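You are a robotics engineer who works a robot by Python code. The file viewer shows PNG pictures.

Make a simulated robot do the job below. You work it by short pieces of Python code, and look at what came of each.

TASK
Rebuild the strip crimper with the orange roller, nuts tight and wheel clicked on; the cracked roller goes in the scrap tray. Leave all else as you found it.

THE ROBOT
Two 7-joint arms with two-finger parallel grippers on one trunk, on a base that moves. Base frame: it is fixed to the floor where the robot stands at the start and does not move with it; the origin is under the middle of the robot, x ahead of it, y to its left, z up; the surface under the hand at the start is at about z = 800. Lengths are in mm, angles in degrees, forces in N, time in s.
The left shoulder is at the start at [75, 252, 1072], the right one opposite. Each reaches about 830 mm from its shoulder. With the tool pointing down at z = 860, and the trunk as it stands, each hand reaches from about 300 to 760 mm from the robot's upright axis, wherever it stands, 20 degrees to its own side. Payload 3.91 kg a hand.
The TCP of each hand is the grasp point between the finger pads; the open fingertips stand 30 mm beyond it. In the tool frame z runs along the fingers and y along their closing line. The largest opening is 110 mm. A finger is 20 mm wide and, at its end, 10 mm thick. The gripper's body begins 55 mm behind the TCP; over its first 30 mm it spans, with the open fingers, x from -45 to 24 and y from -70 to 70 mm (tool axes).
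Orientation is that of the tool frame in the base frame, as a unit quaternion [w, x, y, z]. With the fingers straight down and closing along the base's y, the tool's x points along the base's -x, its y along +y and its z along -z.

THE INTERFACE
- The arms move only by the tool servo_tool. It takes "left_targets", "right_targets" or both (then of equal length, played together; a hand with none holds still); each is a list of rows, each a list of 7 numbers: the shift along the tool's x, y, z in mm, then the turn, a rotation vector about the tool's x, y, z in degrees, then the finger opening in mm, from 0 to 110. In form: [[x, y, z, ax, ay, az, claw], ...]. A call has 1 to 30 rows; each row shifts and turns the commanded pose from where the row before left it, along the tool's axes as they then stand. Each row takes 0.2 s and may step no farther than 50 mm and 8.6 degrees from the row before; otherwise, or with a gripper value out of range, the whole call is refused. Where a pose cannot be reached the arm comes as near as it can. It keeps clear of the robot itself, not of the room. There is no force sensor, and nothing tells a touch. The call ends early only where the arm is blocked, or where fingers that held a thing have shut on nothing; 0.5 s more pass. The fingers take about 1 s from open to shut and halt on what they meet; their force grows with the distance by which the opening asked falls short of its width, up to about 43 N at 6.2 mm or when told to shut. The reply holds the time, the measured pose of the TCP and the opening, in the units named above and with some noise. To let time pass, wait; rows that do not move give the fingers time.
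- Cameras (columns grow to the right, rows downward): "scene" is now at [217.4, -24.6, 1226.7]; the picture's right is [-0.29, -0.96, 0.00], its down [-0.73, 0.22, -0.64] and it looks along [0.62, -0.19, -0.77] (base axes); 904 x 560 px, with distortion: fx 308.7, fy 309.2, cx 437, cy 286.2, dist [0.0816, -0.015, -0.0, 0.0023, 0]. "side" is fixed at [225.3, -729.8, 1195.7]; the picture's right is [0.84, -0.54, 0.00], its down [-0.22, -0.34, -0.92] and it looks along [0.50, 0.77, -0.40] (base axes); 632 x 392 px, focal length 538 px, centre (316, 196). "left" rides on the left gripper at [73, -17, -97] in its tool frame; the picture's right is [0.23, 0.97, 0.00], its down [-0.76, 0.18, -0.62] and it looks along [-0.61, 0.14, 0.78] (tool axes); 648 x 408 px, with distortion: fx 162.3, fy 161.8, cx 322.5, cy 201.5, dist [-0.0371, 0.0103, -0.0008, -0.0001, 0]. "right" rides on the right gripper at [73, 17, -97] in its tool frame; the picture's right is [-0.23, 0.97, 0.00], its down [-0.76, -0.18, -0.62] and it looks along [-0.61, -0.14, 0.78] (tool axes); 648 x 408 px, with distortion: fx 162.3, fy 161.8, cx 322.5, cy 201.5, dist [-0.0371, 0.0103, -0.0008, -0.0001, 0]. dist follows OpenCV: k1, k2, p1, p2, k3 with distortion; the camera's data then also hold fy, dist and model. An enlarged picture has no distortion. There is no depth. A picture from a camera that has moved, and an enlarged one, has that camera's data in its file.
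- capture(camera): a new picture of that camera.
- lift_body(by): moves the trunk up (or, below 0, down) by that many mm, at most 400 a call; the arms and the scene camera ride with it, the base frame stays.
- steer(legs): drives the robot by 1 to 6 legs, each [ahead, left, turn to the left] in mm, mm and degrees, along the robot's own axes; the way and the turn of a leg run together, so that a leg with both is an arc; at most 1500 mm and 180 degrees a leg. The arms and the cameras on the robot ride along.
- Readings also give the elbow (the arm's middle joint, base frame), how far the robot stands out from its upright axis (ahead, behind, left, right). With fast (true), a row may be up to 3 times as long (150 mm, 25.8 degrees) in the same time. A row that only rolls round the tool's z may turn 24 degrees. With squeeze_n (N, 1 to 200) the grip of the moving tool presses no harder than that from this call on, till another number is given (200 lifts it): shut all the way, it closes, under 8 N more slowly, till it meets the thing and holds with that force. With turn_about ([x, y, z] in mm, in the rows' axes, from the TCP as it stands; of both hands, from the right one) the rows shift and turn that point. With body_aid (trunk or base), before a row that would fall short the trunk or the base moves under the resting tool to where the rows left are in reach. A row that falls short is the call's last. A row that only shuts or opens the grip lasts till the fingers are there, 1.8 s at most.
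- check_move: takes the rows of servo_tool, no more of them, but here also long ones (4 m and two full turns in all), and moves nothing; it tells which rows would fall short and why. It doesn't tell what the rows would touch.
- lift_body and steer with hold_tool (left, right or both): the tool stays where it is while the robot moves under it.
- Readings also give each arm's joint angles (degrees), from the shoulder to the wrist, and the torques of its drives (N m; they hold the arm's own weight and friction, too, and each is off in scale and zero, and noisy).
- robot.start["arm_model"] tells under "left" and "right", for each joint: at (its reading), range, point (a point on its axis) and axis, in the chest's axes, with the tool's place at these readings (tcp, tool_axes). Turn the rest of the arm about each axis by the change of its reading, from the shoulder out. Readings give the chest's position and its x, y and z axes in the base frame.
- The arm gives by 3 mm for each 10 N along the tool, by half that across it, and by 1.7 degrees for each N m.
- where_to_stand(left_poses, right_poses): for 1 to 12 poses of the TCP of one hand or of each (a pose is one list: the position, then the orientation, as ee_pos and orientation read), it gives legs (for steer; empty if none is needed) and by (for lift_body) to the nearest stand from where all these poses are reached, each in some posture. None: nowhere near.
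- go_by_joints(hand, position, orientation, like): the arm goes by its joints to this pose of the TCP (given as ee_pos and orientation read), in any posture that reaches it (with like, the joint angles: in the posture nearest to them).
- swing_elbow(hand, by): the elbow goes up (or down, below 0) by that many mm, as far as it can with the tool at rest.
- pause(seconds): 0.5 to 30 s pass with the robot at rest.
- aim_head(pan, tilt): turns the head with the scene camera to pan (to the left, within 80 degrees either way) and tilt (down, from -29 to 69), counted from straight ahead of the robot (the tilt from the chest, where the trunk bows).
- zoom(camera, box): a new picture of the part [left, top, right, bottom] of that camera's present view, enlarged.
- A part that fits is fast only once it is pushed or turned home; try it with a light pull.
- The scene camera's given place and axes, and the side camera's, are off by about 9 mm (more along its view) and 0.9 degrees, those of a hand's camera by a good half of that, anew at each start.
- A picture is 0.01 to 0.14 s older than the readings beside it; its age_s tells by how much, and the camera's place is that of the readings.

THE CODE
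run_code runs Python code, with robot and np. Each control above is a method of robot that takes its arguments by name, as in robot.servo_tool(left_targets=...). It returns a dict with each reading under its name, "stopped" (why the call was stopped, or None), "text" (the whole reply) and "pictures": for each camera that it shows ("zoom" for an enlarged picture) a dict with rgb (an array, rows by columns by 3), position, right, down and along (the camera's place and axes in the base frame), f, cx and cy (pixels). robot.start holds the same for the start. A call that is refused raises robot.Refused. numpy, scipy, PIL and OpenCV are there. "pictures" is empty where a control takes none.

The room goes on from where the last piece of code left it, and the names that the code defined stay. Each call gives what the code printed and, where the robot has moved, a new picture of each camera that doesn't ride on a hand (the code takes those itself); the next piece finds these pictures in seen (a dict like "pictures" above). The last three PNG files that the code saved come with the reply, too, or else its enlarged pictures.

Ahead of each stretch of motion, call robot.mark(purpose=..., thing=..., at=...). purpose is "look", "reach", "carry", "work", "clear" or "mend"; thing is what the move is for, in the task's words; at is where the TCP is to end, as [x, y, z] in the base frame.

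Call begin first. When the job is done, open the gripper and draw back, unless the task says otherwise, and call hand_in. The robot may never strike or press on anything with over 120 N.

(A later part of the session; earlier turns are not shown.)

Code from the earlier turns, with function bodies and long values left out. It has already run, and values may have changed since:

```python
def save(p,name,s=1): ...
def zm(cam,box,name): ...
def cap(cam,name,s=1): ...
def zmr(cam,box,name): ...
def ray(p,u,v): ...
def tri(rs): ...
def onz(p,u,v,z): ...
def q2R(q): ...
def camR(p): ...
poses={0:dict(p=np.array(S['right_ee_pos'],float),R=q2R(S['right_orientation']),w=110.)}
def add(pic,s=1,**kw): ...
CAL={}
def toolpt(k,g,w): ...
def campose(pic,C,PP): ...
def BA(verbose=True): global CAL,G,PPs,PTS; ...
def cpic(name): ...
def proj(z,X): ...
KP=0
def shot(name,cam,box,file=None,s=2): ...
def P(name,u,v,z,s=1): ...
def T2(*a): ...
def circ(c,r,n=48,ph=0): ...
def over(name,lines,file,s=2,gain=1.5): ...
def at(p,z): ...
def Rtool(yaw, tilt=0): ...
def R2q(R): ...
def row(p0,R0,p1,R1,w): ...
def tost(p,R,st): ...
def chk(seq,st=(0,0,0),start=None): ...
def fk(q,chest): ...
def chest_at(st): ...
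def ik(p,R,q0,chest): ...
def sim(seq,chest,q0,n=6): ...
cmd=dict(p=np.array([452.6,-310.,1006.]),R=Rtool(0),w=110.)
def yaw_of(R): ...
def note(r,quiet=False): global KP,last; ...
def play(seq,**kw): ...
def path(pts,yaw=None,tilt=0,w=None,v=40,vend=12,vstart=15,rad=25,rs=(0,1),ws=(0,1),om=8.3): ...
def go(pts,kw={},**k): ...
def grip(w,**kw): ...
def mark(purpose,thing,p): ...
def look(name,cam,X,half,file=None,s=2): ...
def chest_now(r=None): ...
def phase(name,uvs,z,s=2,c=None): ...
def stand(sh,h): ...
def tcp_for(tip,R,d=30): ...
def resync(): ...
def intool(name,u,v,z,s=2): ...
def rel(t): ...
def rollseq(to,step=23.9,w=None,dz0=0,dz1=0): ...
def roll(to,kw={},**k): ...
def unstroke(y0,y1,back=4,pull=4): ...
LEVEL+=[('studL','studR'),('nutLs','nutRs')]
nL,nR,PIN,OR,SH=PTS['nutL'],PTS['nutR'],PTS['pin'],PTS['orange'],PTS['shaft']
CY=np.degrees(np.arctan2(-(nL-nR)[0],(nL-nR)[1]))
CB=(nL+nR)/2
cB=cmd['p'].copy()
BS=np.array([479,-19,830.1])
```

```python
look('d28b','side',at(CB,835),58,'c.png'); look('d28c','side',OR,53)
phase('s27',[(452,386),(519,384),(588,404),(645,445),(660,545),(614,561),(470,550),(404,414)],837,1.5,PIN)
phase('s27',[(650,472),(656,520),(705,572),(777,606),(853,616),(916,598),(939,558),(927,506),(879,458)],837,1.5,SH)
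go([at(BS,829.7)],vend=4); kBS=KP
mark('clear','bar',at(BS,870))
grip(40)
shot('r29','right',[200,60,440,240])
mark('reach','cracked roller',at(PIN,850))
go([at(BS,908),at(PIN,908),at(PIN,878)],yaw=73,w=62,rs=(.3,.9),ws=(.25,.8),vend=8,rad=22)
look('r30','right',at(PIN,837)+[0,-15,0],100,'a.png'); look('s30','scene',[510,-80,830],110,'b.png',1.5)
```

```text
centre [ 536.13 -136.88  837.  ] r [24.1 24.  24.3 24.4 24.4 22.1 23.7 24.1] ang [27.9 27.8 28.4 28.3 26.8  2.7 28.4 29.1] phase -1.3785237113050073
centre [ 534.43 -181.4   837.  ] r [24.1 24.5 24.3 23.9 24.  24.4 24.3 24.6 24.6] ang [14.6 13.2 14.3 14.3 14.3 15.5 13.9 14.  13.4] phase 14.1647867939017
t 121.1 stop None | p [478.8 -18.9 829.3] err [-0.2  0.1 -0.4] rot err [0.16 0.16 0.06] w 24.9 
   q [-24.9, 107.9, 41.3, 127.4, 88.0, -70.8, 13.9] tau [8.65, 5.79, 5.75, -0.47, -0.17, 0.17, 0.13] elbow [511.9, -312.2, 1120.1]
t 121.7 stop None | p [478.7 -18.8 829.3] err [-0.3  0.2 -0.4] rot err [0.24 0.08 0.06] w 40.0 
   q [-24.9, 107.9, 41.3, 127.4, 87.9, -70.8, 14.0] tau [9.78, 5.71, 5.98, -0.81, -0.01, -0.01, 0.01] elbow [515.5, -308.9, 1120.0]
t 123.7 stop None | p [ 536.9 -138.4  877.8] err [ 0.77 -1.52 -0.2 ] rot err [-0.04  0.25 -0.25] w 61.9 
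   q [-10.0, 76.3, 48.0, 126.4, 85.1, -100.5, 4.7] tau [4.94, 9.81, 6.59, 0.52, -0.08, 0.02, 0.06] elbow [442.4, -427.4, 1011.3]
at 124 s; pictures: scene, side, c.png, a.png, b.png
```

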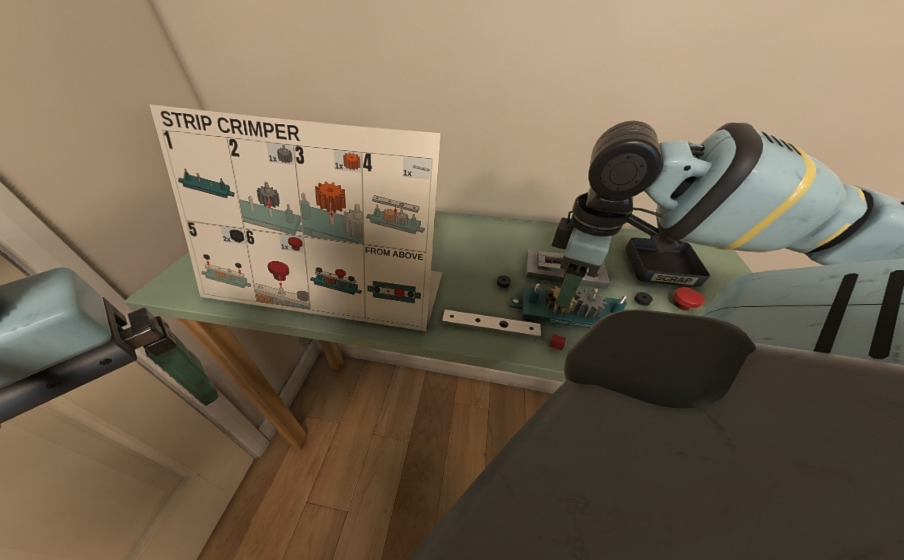

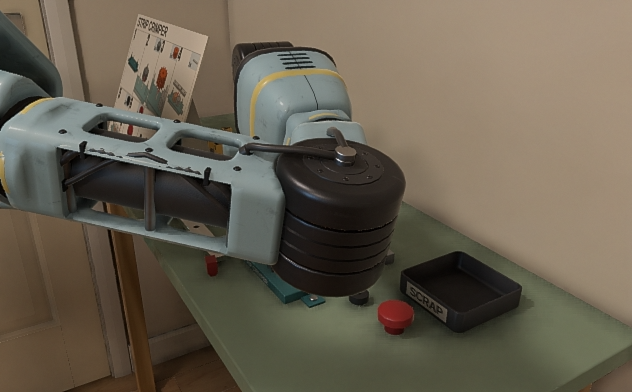

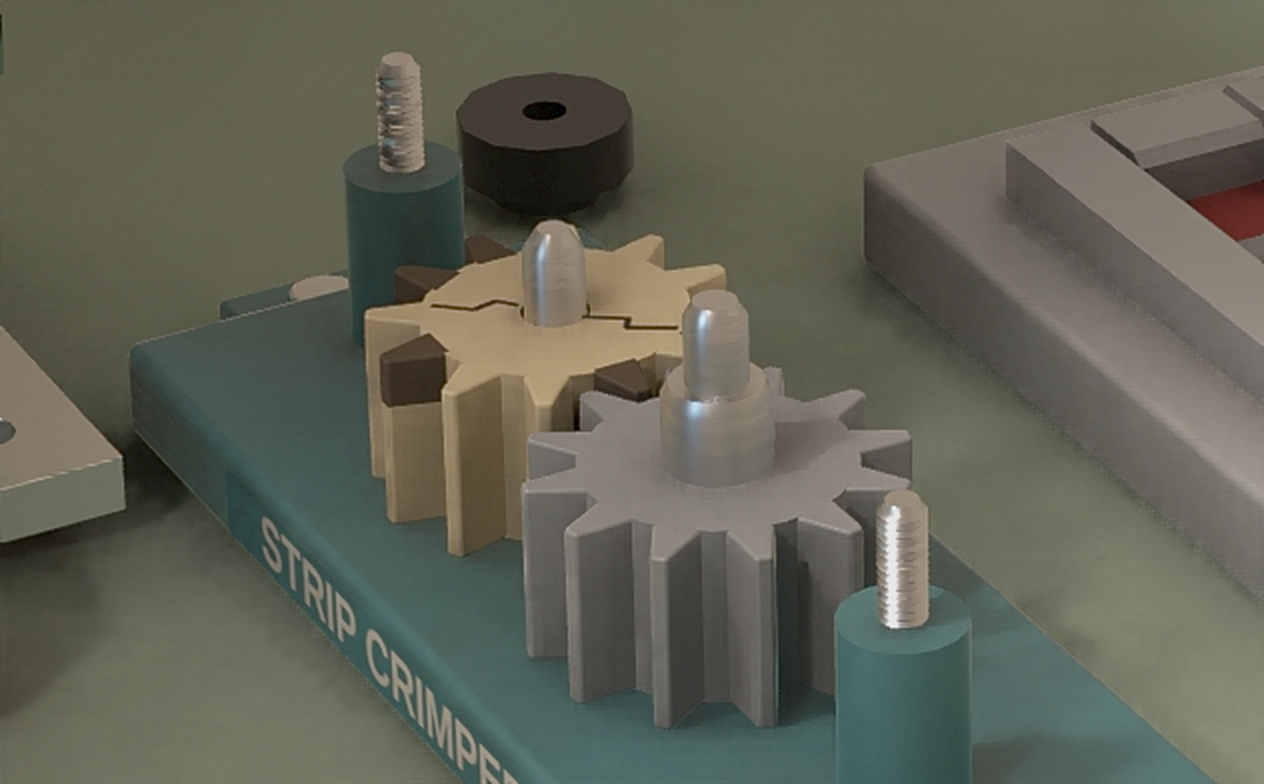

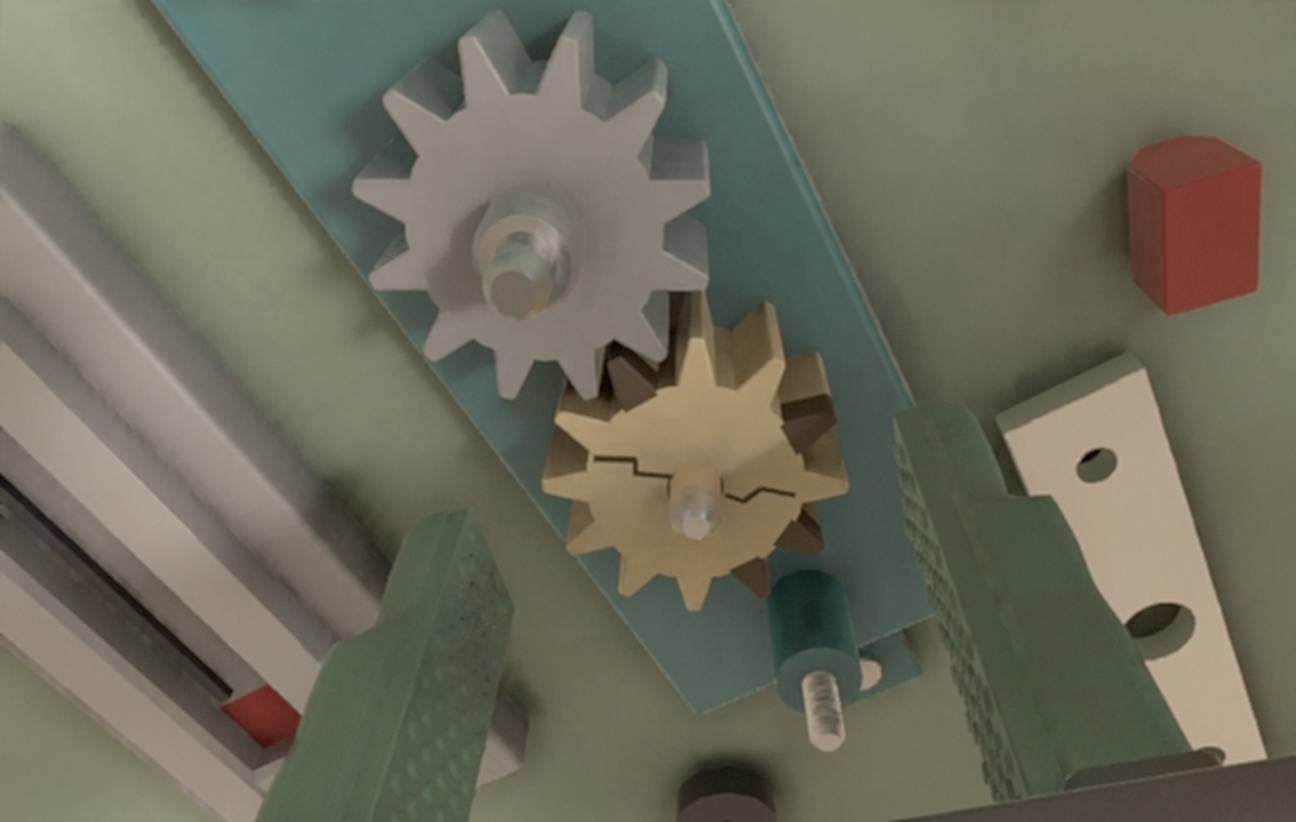

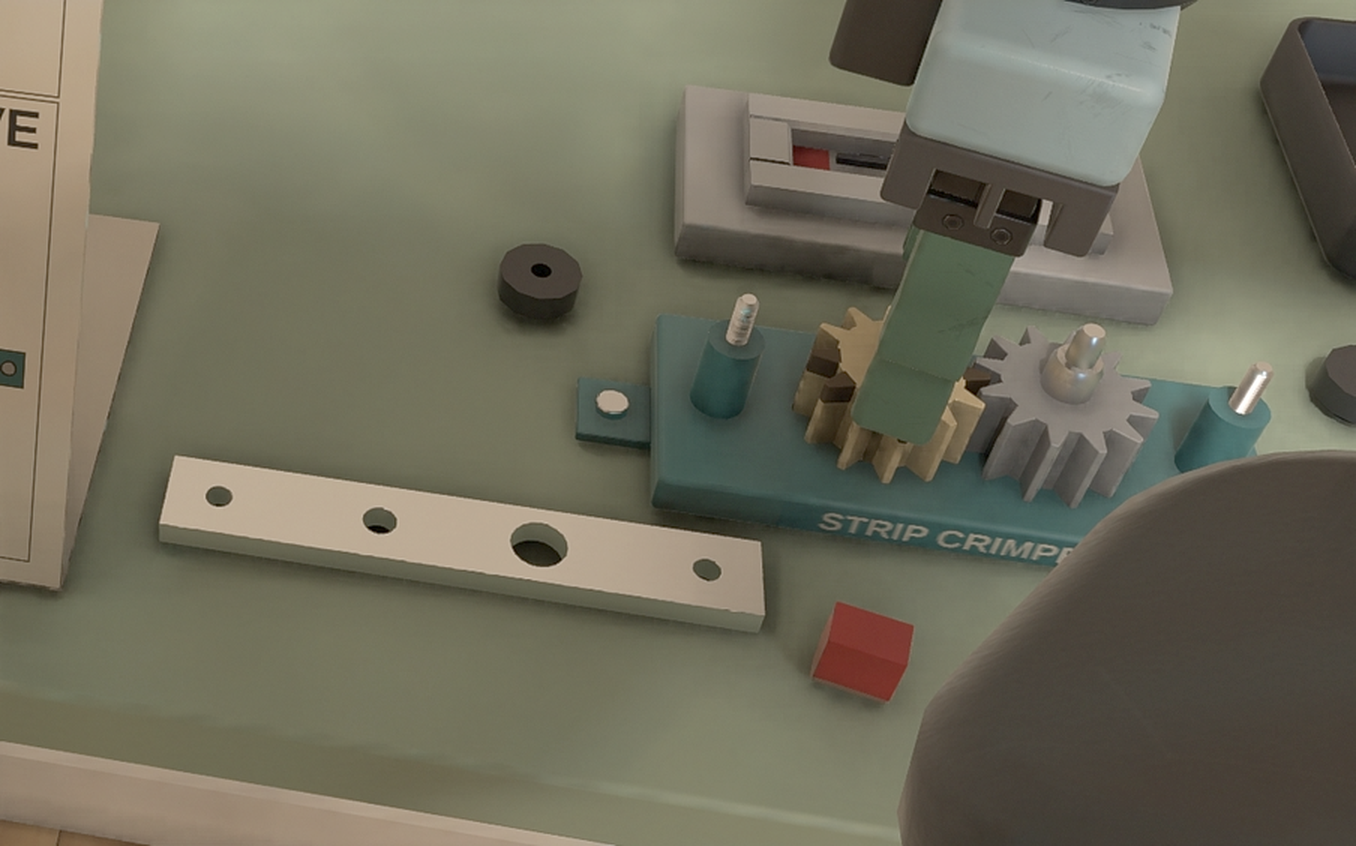

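```python
add('r30',2,pin=(696,529),shaft=(513,293),studL=(827,739),T_mf=(470,507),T_mb=(514,606),T_pf=(893,412))
add('s30',1.5,studL=(749,300),studR=(1263,370),shaft=(1093,331),boltL=(612,402),nutLs=(541,270))
add('d28b',2,studL=(397,59),studR=(902,498),shaft=(714,300),pin=(553,226),nutLs=(544,110))
add('s27',1.5,studL=(288,373),studR=(1108,483),pin=(548,428),boltL=(71,537))
add('r28',2,studL=(27,378),boltL=(313,443),nutLs=(166,607))
BA(False); print({k:v for k,v in PTS.items()},PPs[KP][0]-poses[KP]['p'],CAL)
nL,nR,PIN,OR,SH=PTS['nutL'],PTS['nutR'],PTS['pin'],PTS['orange'],PTS['shaft']
print('tray',T2(('s2',803,246,1.5),('d2',803,545,2)),T2(('s2',875,139,1.5),('d2',1043,573,2)))
TR=np.array([P('s19',*uv,828,1.5) for uv in [(855,73),(1190,103),(1320,312),(940,275)]]); print(TR,TR.mean(0))
go([at(PIN,850)+[-.3,.6,0]],yaw=73.6,w=58,vend=6)
grip(0)
look('r31','right',at(PIN,837),90,'a.png')
TS=at(TR.mean(0),840)
mark('carry','cracked roller',TS)
go([cmd['p']+[0,0,52]],v=10,vstart=4,vend=10)
look('r32','right',at(PIN,870),110,'b.png'); look('s32','scene',at(CB,855),70,'c.png',1.5)
print(chk([(at(TS,905),Rtool(43)),(TS,Rtool(43))],start=(cmd['p'],cmd['R']))['text'])
```

```text
{'nutL': array([537.37, -91.38, 859.16]), 'nutR': array([ 533.73, -227.34,  859.12]), 'pin': array([ 536.27, -136.91,  849.12]), 'boltL': array([538.25, -62.12, 805.72]), 'boltR': array([ 532.94, -256.43,  805.75]), 'barFL': array([525.04, -75.91, 845.67]), 'barFR': array([ 520.62, -241.83,  845.82]), 'barBR': array([ 546.23, -242.51,  845.86]), 'baseFL': array([503.69, -74.23, 812.08]), 'baseFR': array([ 499.61, -242.51,  812.14]), 'orange': array([789.14, 157.29, 823.34]), 'shaft': array([ 534.7 , -181.58,  859.25]), 'studR': array([ 533.69, -227.18,  853.95]), 'nutRs': array([ 580.92, -286.2 ,  812.35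]), 'nutLs': array([585.96, -39.65, 812.28]), 'studL': array([537.5 , -91.32, 853.95])} [-0.43  0.24  0.06] {'scene': array([-3.92,  7.23,  1.95,  0.69,  0.09, -0.39]), 'side': array([ 4.18,  1.01, -0.56, -0.19, -0.04, -0.3 ]), 'left': array([2.09, 1.99, 1.8 , 0.04, 0.42, 0.14]), 'right': array([ 5.86,  2.14, -6.83,  0.1 , -0.72,  0.72])}
tray (array([ 640.46, -296.12,  827.6 ]), [0.0, 0.0]) (array([ 739.58, -402.08,  830.45]), [0.1, 0.1])
[[ 744.64 -299.32  828.  ]
 [ 745.78 -404.36  828.  ]
 [ 642.02 -402.86  828.  ]
 [ 640.58 -297.08  828.  ]] [ 693.25 -350.91  828.  ]
t 124.6 stop None | p [ 536.5 -136.8  849.9] err [ 0.53 -0.49 -0.1 ] rot err [-0.07  0.09 -0.27] w 57.8 
   q [-11.5, 75.9, 44.0, 126.1, 81.8, -96.1, 3.8] tau [4.38, 10.03, 6.42, 0.84, -0.03, -0.03, 0.05] elbow [437.4, -430.7, 1013.1]
t 125.5 stop None | p [ 536.4 -136.8  849.8] err [ 0.43 -0.49 -0.2 ] rot err [-0.07  0.09 -0.27] w 46.5 
   q [-11.5, 75.9, 44.0, 126.2, 81.8, -96.1, 3.8] tau [4.16, 9.6, 6.86, 0.43, -0.04, 0.01, 0.1] elbow [437.4, -430.7, 1013.1]
t 127.1 stop None | p [ 535.4 -137.8  902.3] err [-0.57 -1.49  0.3 ] rot err [-0.07  0.09 -0.27] w 46.5 
   q [-7.3, 77.2, 49.9, 126.5, 88.0, -104.2, 5.1] tau [4.42, 11.12, 6.16, -0.48, 0.0, 0.01, 0.16] elbow [444.4, -421.9, 1019.1]
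every row is in reach
at 127 s; pictures: scene, side, a.png, b.png, c.png
```

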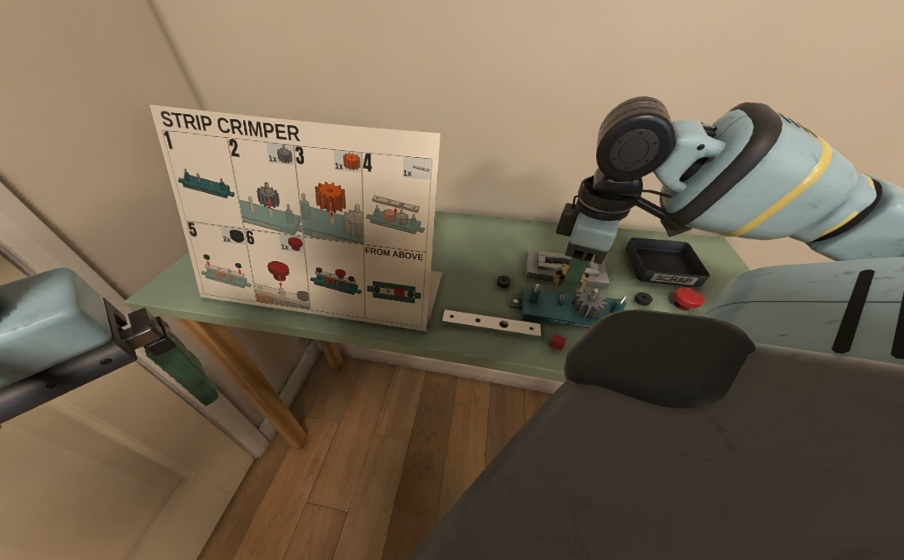

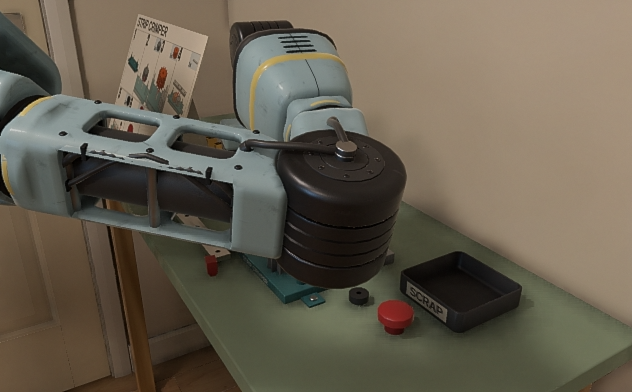

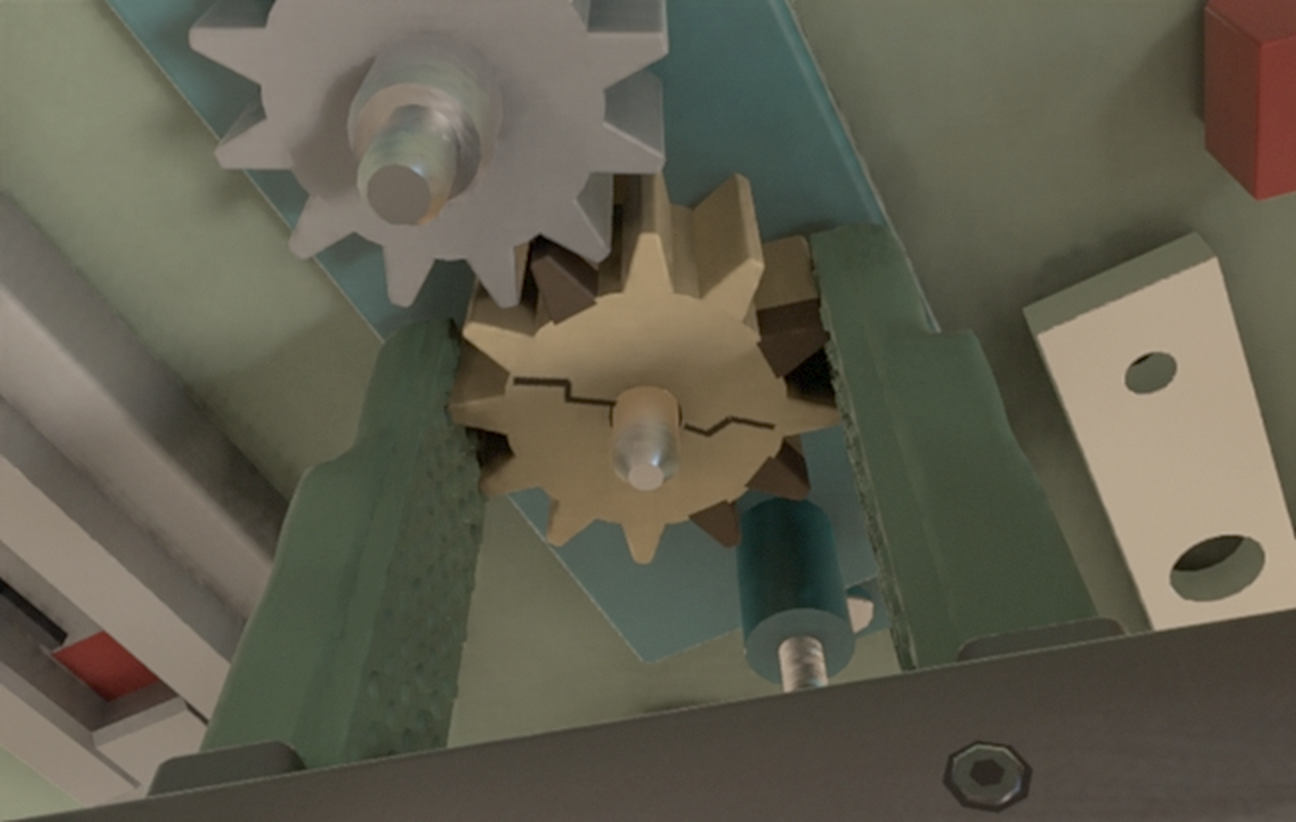

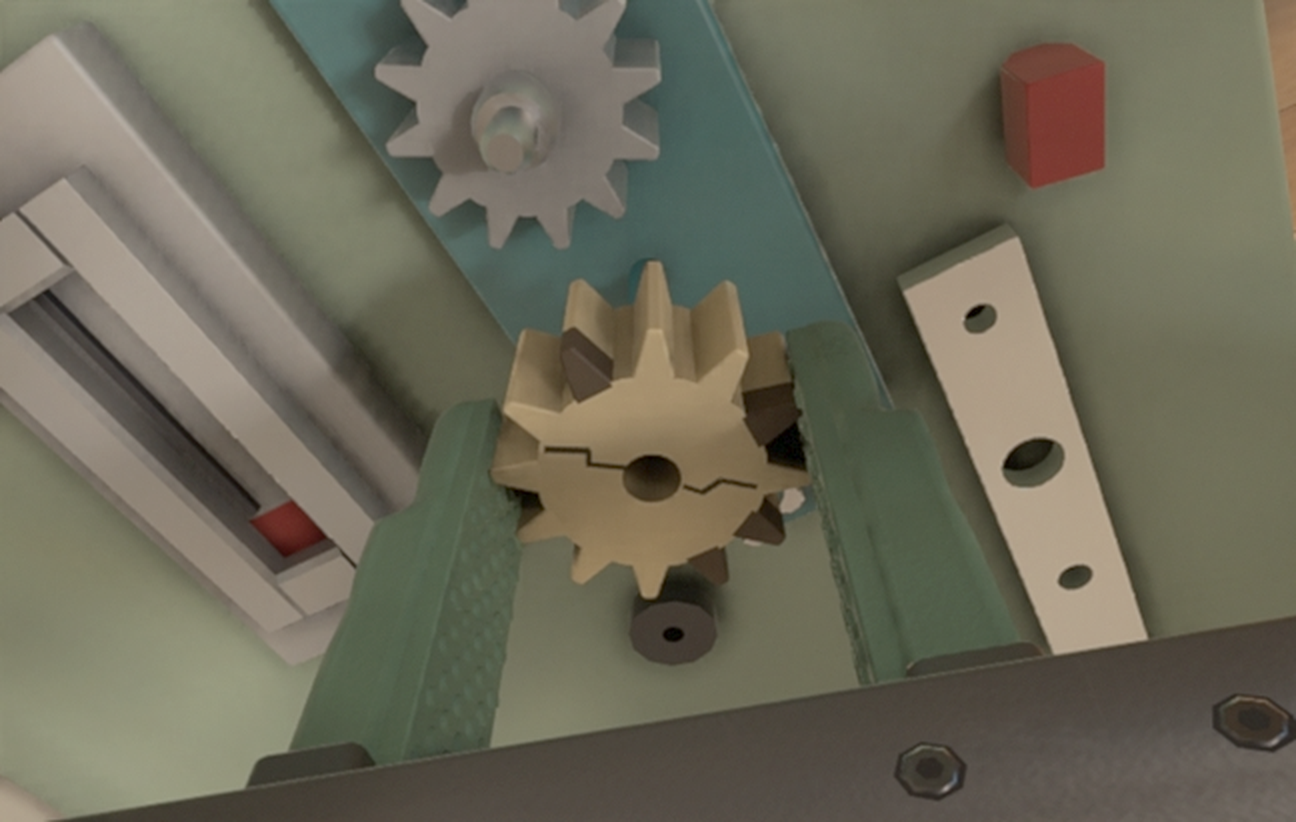

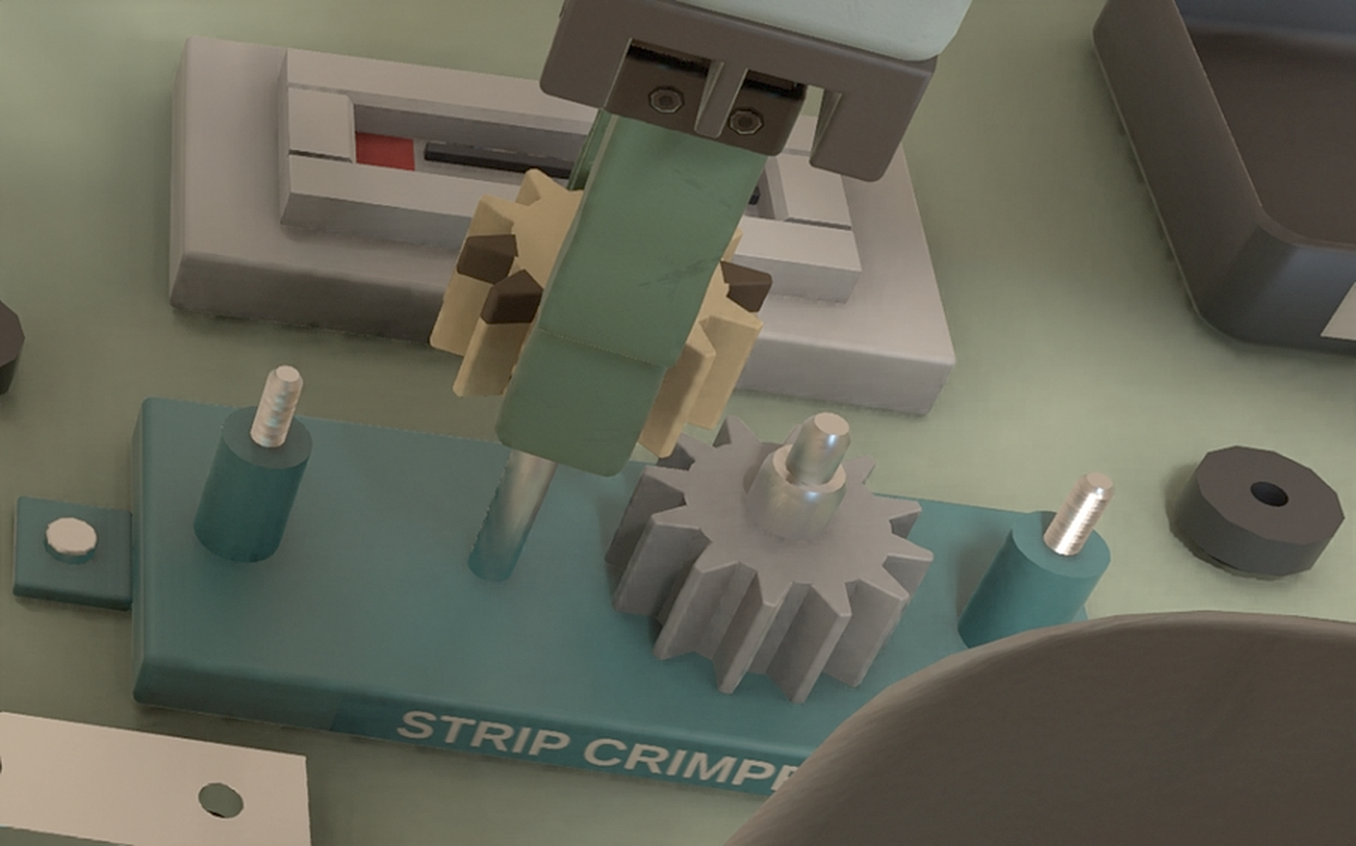

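```python
go([[575,-160,915],at(TS,900),at(TS,840.3)],yaw=43,rs=(0,.75),vend=4,rad=25)
look('r33','right',at(TS,820),130,'a.png'); look('s33','scene',at(TS,830),75,'b.png',1.5); look('d33','side',at(TS,830),80,'c.png')
```

```text
t 129.8 stop None | p [ 691.6 -352.2  839.4] err [-1.65 -1.29 -0.9 ] rot err [ 0.15 -0.06  0.07] w 46.5 
   q [-20.6, 67.8, 63.2, 84.2, 75.7, -97.0, -17.4] tau [2.11, 10.96, 6.86, 1.66, -0.13, 0.05, 0.18] elbow [403.4, -456.9, 998.8]
at 130 s; pictures: scene, side, a.png, b.png, c.png
```

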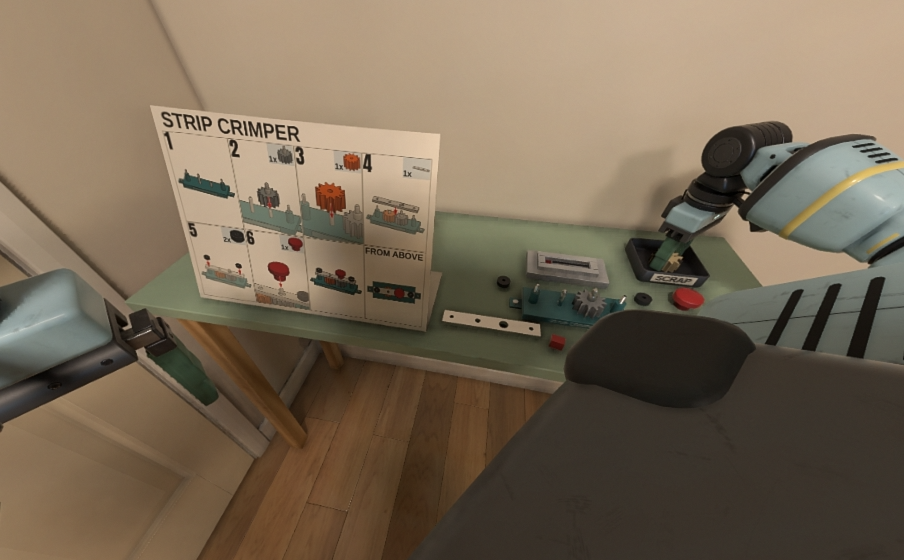

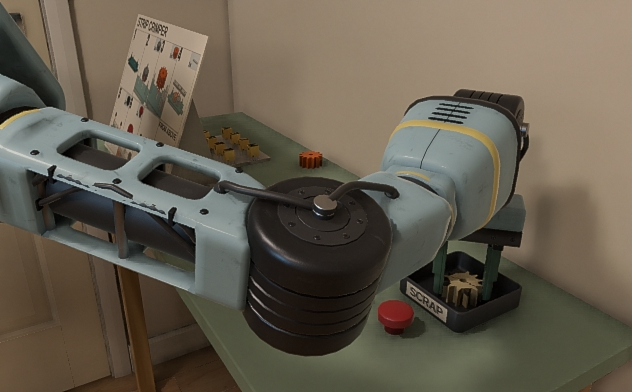

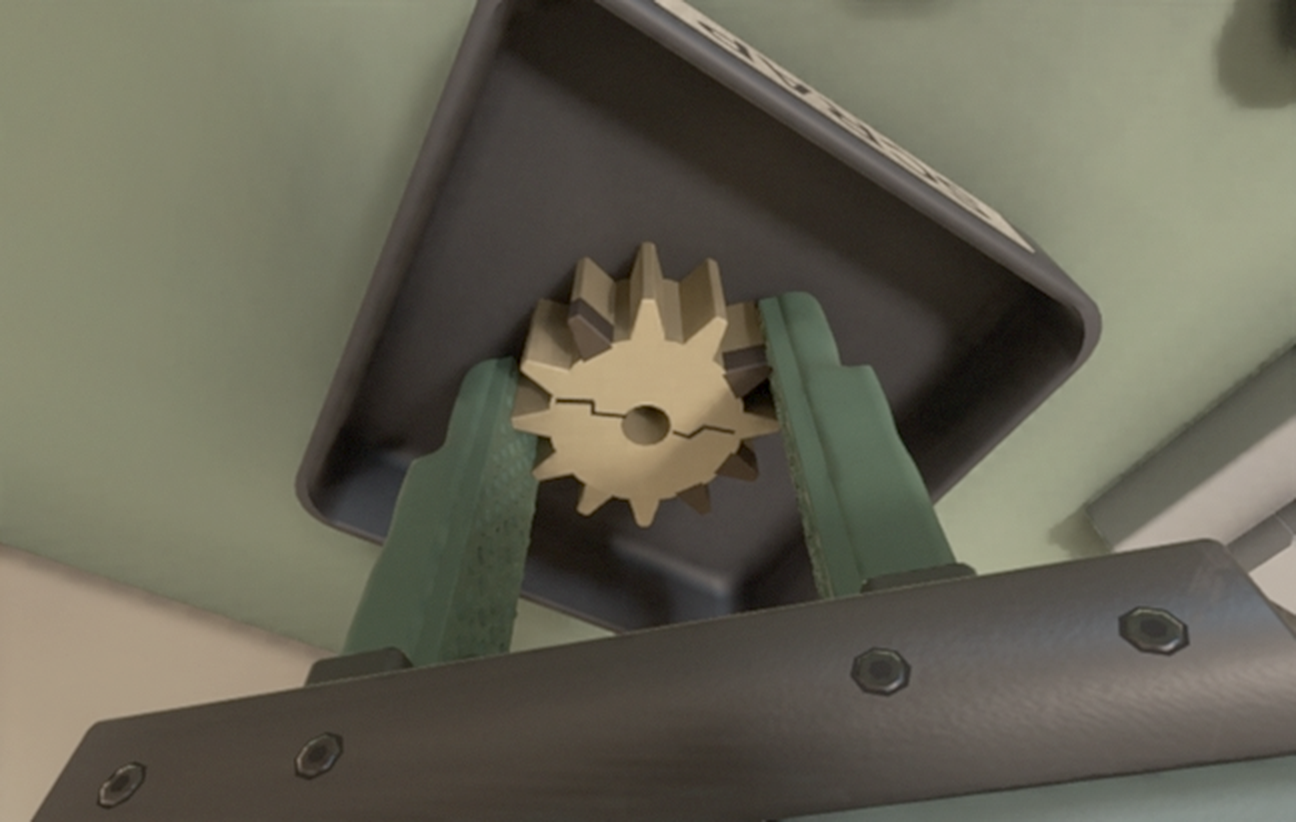

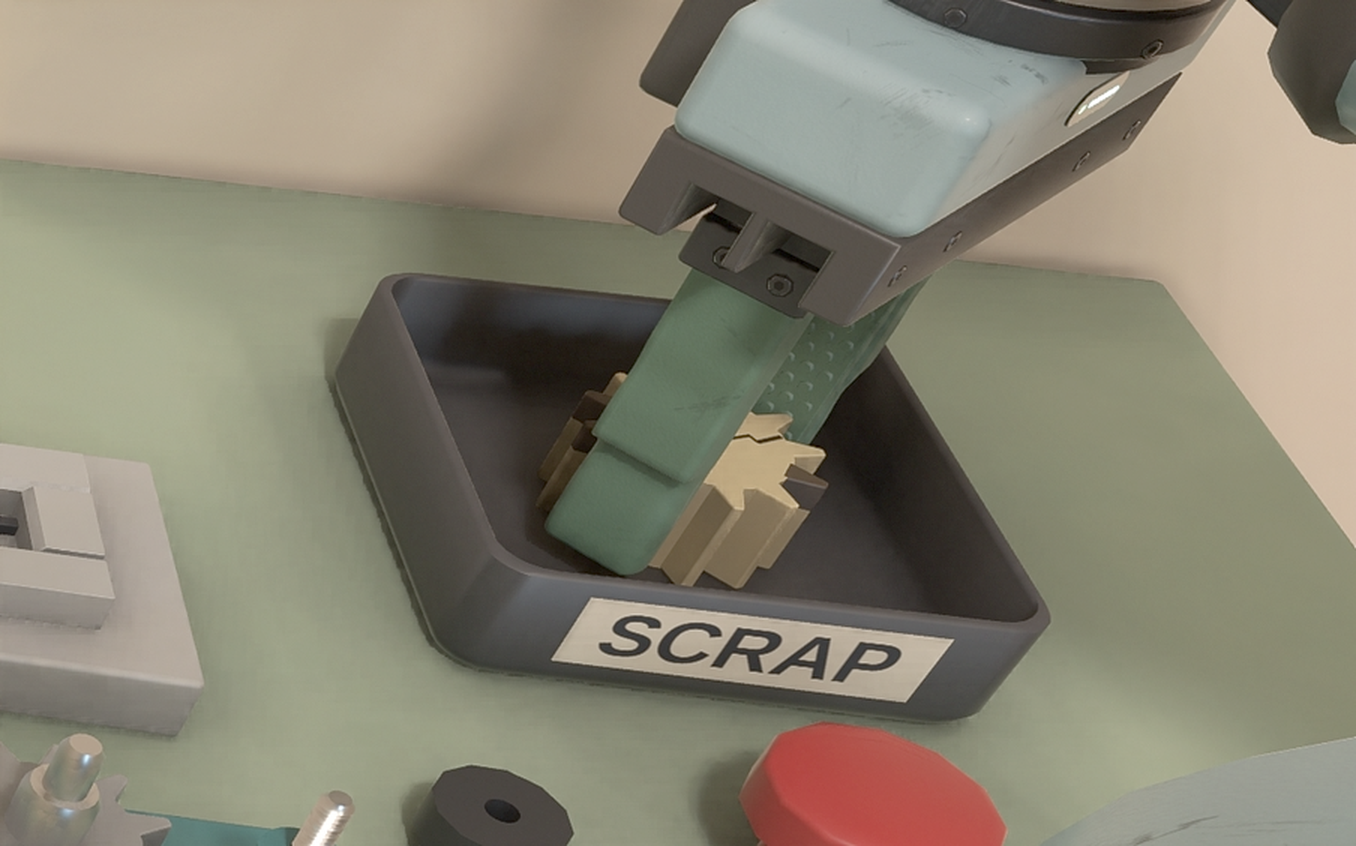

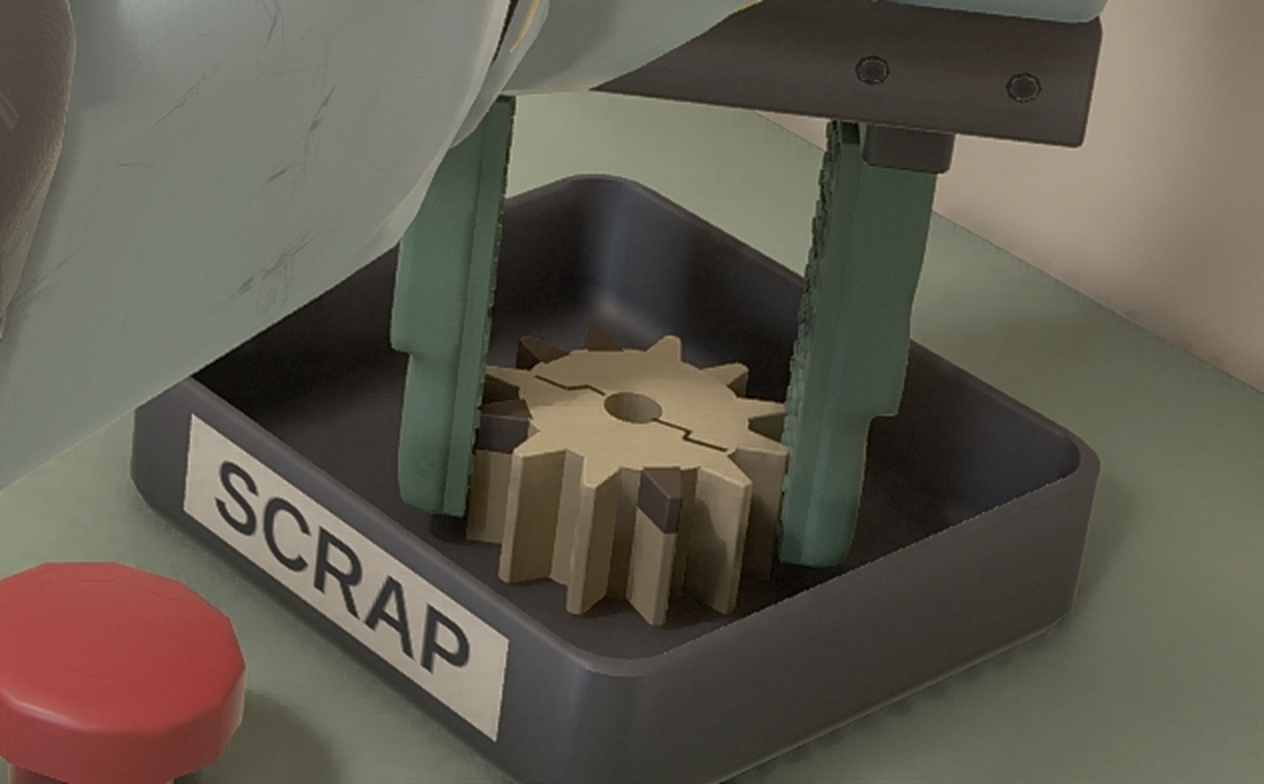

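```python
mark('clear','cracked roller',at(TS,890))
grip(62)
bt=T2(('board',1568,155,2),('d2',418,72,2)); bf=T2(('board',1500,1108,2),('d28',255,257,2)); print(bt,bf)
E=np.linspace(bf[0],bt[0],40)
for uv in [(700,212),(900,325),(1250,512)]: print('back edge',P('d3',*uv,799.5,2))
print([P('r2',*uv,799.5,2) for uv in [(0,655),(1290,487)]],'letters',P('d3',521,270,799.5,2))
phase('r2',[(788,405),(880,396),(932,414),(933,457),(883,512),(797,563),(698,598),(613,608),(559,592),(550,554),(594,499),(682,444)],823.5)
def clear(q):
    J=fk(np.array(q),chest_now())[2]; F=np.linspace(J[5],J[3],32); D=np.linalg.norm(F[:,None]-E[None],axis=2); i,j=np.unravel_index(D.argmin(),D.shape); return round(D.min()),i*10,E[j].round()
for tl in (25,30):
    R=Rtool(27.6,tl); q=np.array(last['right_joint angles'])
    seq=[(at(TS,900),cmd['R']),([715,30,900],R),(tcp_for(at(OR,855),R,22)+[-15,-8,0],R),(tcp_for(at(OR,815),R,22),R)]
    for s_ in seq: q=sim([s_],chest_now(),q,12); print('   clear',clear(q))
    print(chk(seq,start=(cmd['p'],cmd['R']))['text'])
over('d28c',[circ(at(OR,823.5),24.3,12,12.6),circ(at(OR,799.5),24.3,12,12.6)],'a.png')
```

```text
t 130.3 stop None | p [ 691.6 -352.2  839.4] err [-1.65 -1.29 -0.9 ] rot err [ 0.15 -0.06  0.07] w 62.6 
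   q [-20.6, 67.8, 63.2, 84.2, 75.7, -97.0, -17.4] tau [1.74, 10.72, 6.74, 1.1, -0.07, -0.13, 0.01] elbow [403.9, -457.3, 997.1]
(array([ 556.74,   86.21, 1082.58]), [0.6, 0.6]) (array([447.26,  89.73, 799.74]), [0.2, 0.2])
back edge [839.48 253.24 799.5 ]
back edge [833.49  85.89 799.5 ]
back edge [ 831.69 -127.41  799.5 ]
[array([836.01,  84.82, 799.5 ]), array([841.01, 283.16, 799.5 ])] letters [731.5  228.11 799.5 ]
centre [788.58 156.74 823.5 ] r [24.5 24.  24.  23.9 24.1 24.2 24.3 24.2 24.2 24.4 24.5 24.5] ang [11.8 11.6 12.9 12.9 12.4 12.5 12.5 13.1 13.  13.3 12.5 11.9] phase 12.521404802283884
[ 693.25 -350.91  900.  ] [ -20.   70.   71.   84.   76. -106.  -17.] 0.0 elbow [ 413. -453. 1012.] wrist [ 693. -351. 1090.]
   clear (458, np.int64(0), array([ 557.,   86., 1083.]))
[715.  30. 900.] [-31. 112.  54.  93.  80. -62.  50.] 0.0 elbow [ 520. -285. 1124.] wrist [ 644.   -7. 1072.]
   clear (128, np.int64(0), array([ 557.,   86., 1083.]))
[765.9  144.98 874.94] [-46. 135.  59.  60.  93. -56.  41.] 0.0 elbow [ 526. -142. 1113.] wrist [ 695.  108. 1047.]
   clear (104, np.int64(100), array([ 557.,   86., 1083.]))
[780.9  152.98 834.94] [-53. 139.  60.  51.  95. -52.  36.] 0.0 elbow [ 523. -117. 1085.] wrist [ 710.  116. 1007.]
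   clear (109, np.int64(130), array([ 551.,   86., 1068.]))
every row is in reach
[ 693.25 -350.91  900.  ] [ -20.   70.   71.   84.   76. -106.  -17.] 0.0 elbow [ 413. -453. 1012.] wrist [ 693. -351. 1090.]
   clear (458, np.int64(0), array([ 557.,   86., 1083.]))
[715.  30. 900.] [-30. 110.  53.  97.  73. -59.  55.] 0.0 elbow [ 518. -296. 1121.] wrist [ 631.  -14. 1064.]
   clear (126, np.int64(0), array([ 557.,   86., 1083.]))
[764.4  144.19 874.05] [-44. 133.  57.  66.  86. -51.  48.] 0.0 elbow [ 528. -157. 1116.] wrist [ 680.  100. 1039.]
   clear (102, np.int64(80), array([ 557.,   86., 1083.]))
[779.4  152.19 834.05] [-51. 137.  58.  58.  88. -47.  45.] 0.0 elbow [ 527. -133. 1091.] wrist [695. 108. 999.]
   clear (112, np.int64(120), array([ 551.,   86., 1068.]))
every row is in reach
at 130 s; pictures: scene, side, a.png
```

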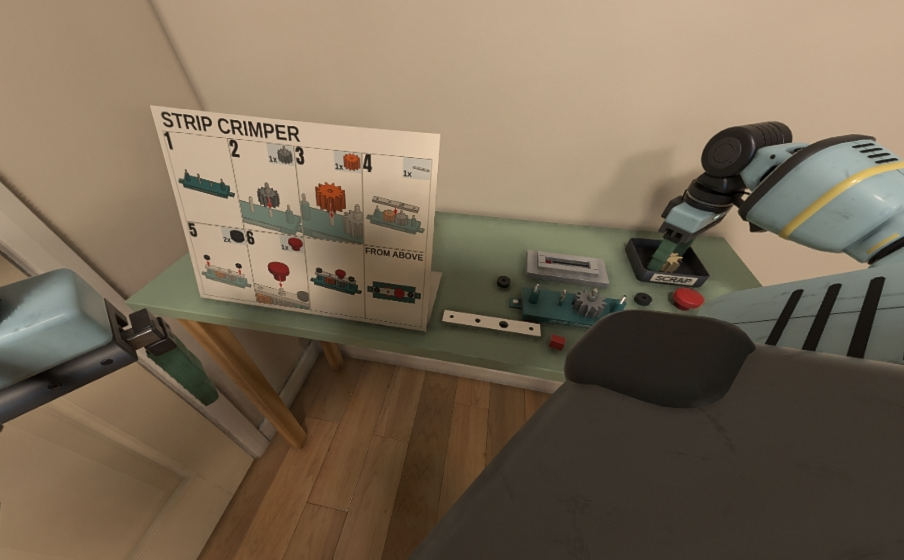

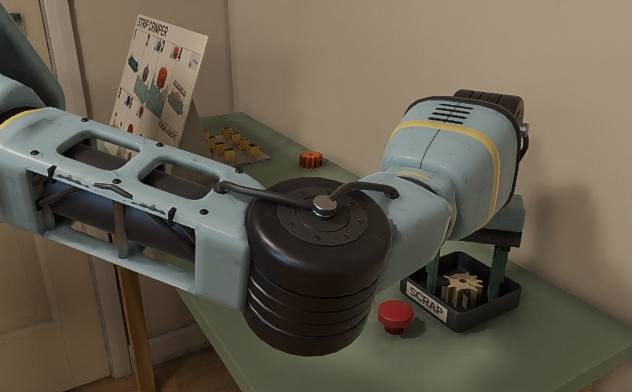

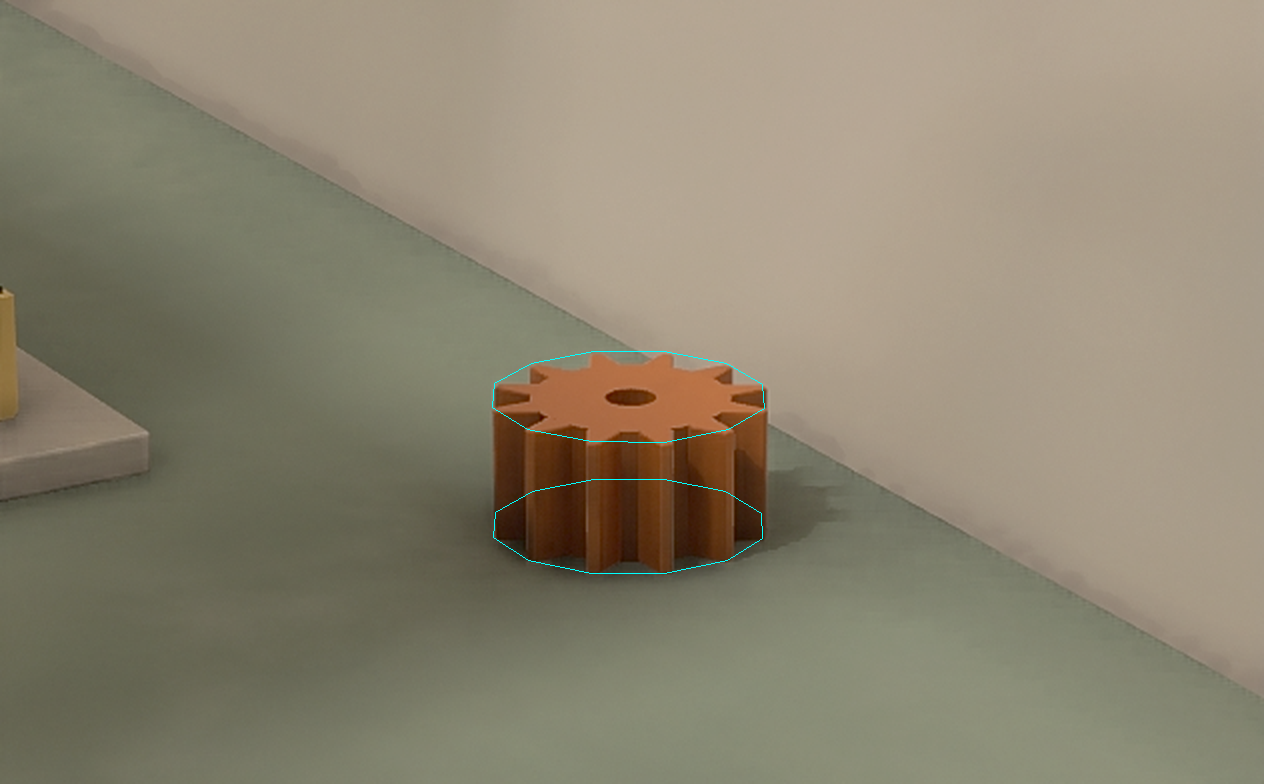

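```python
RO=Rtool(27.6,25); GO=tcp_for(at(OR,815),RO,21.2); print(GO)
mark('reach','orange roller',GO)
go([at(TS,895),[715,-40,895],[748,105,875]],yaw=27.6,tilt=25,w=64,rs=(.12,.7),v=45,vend=12,rad=25)
print(clear(last['right_joint angles']))
look('r34','right',at(OR,815),110,'a.png'); look('s34','scene',[556,60,1050],130,'b.png',1.5); look('d34','side',at(OR,860),110,'c.png')
```

```text
[781.2  153.13 834.21]
t 133.6 stop None | p [748.  105.3 874. ] err [ 0.   0.3 -1. ] rot err [-0.22  0.22 -0.15] w 62.6 
   q [-39.9, 127.8, 53.6, 72.9, 89.3, -54.8, 46.3] tau [16.89, 2.68, 6.47, -2.84, -0.38, 0.32, 0.13] elbow [527.8, -191.1, 1127.1]
(116, np.int64(50), array([ 557.,   86., 1083.]))
at 134 s; pictures: scene, side, a.png, b.png, c.png
```

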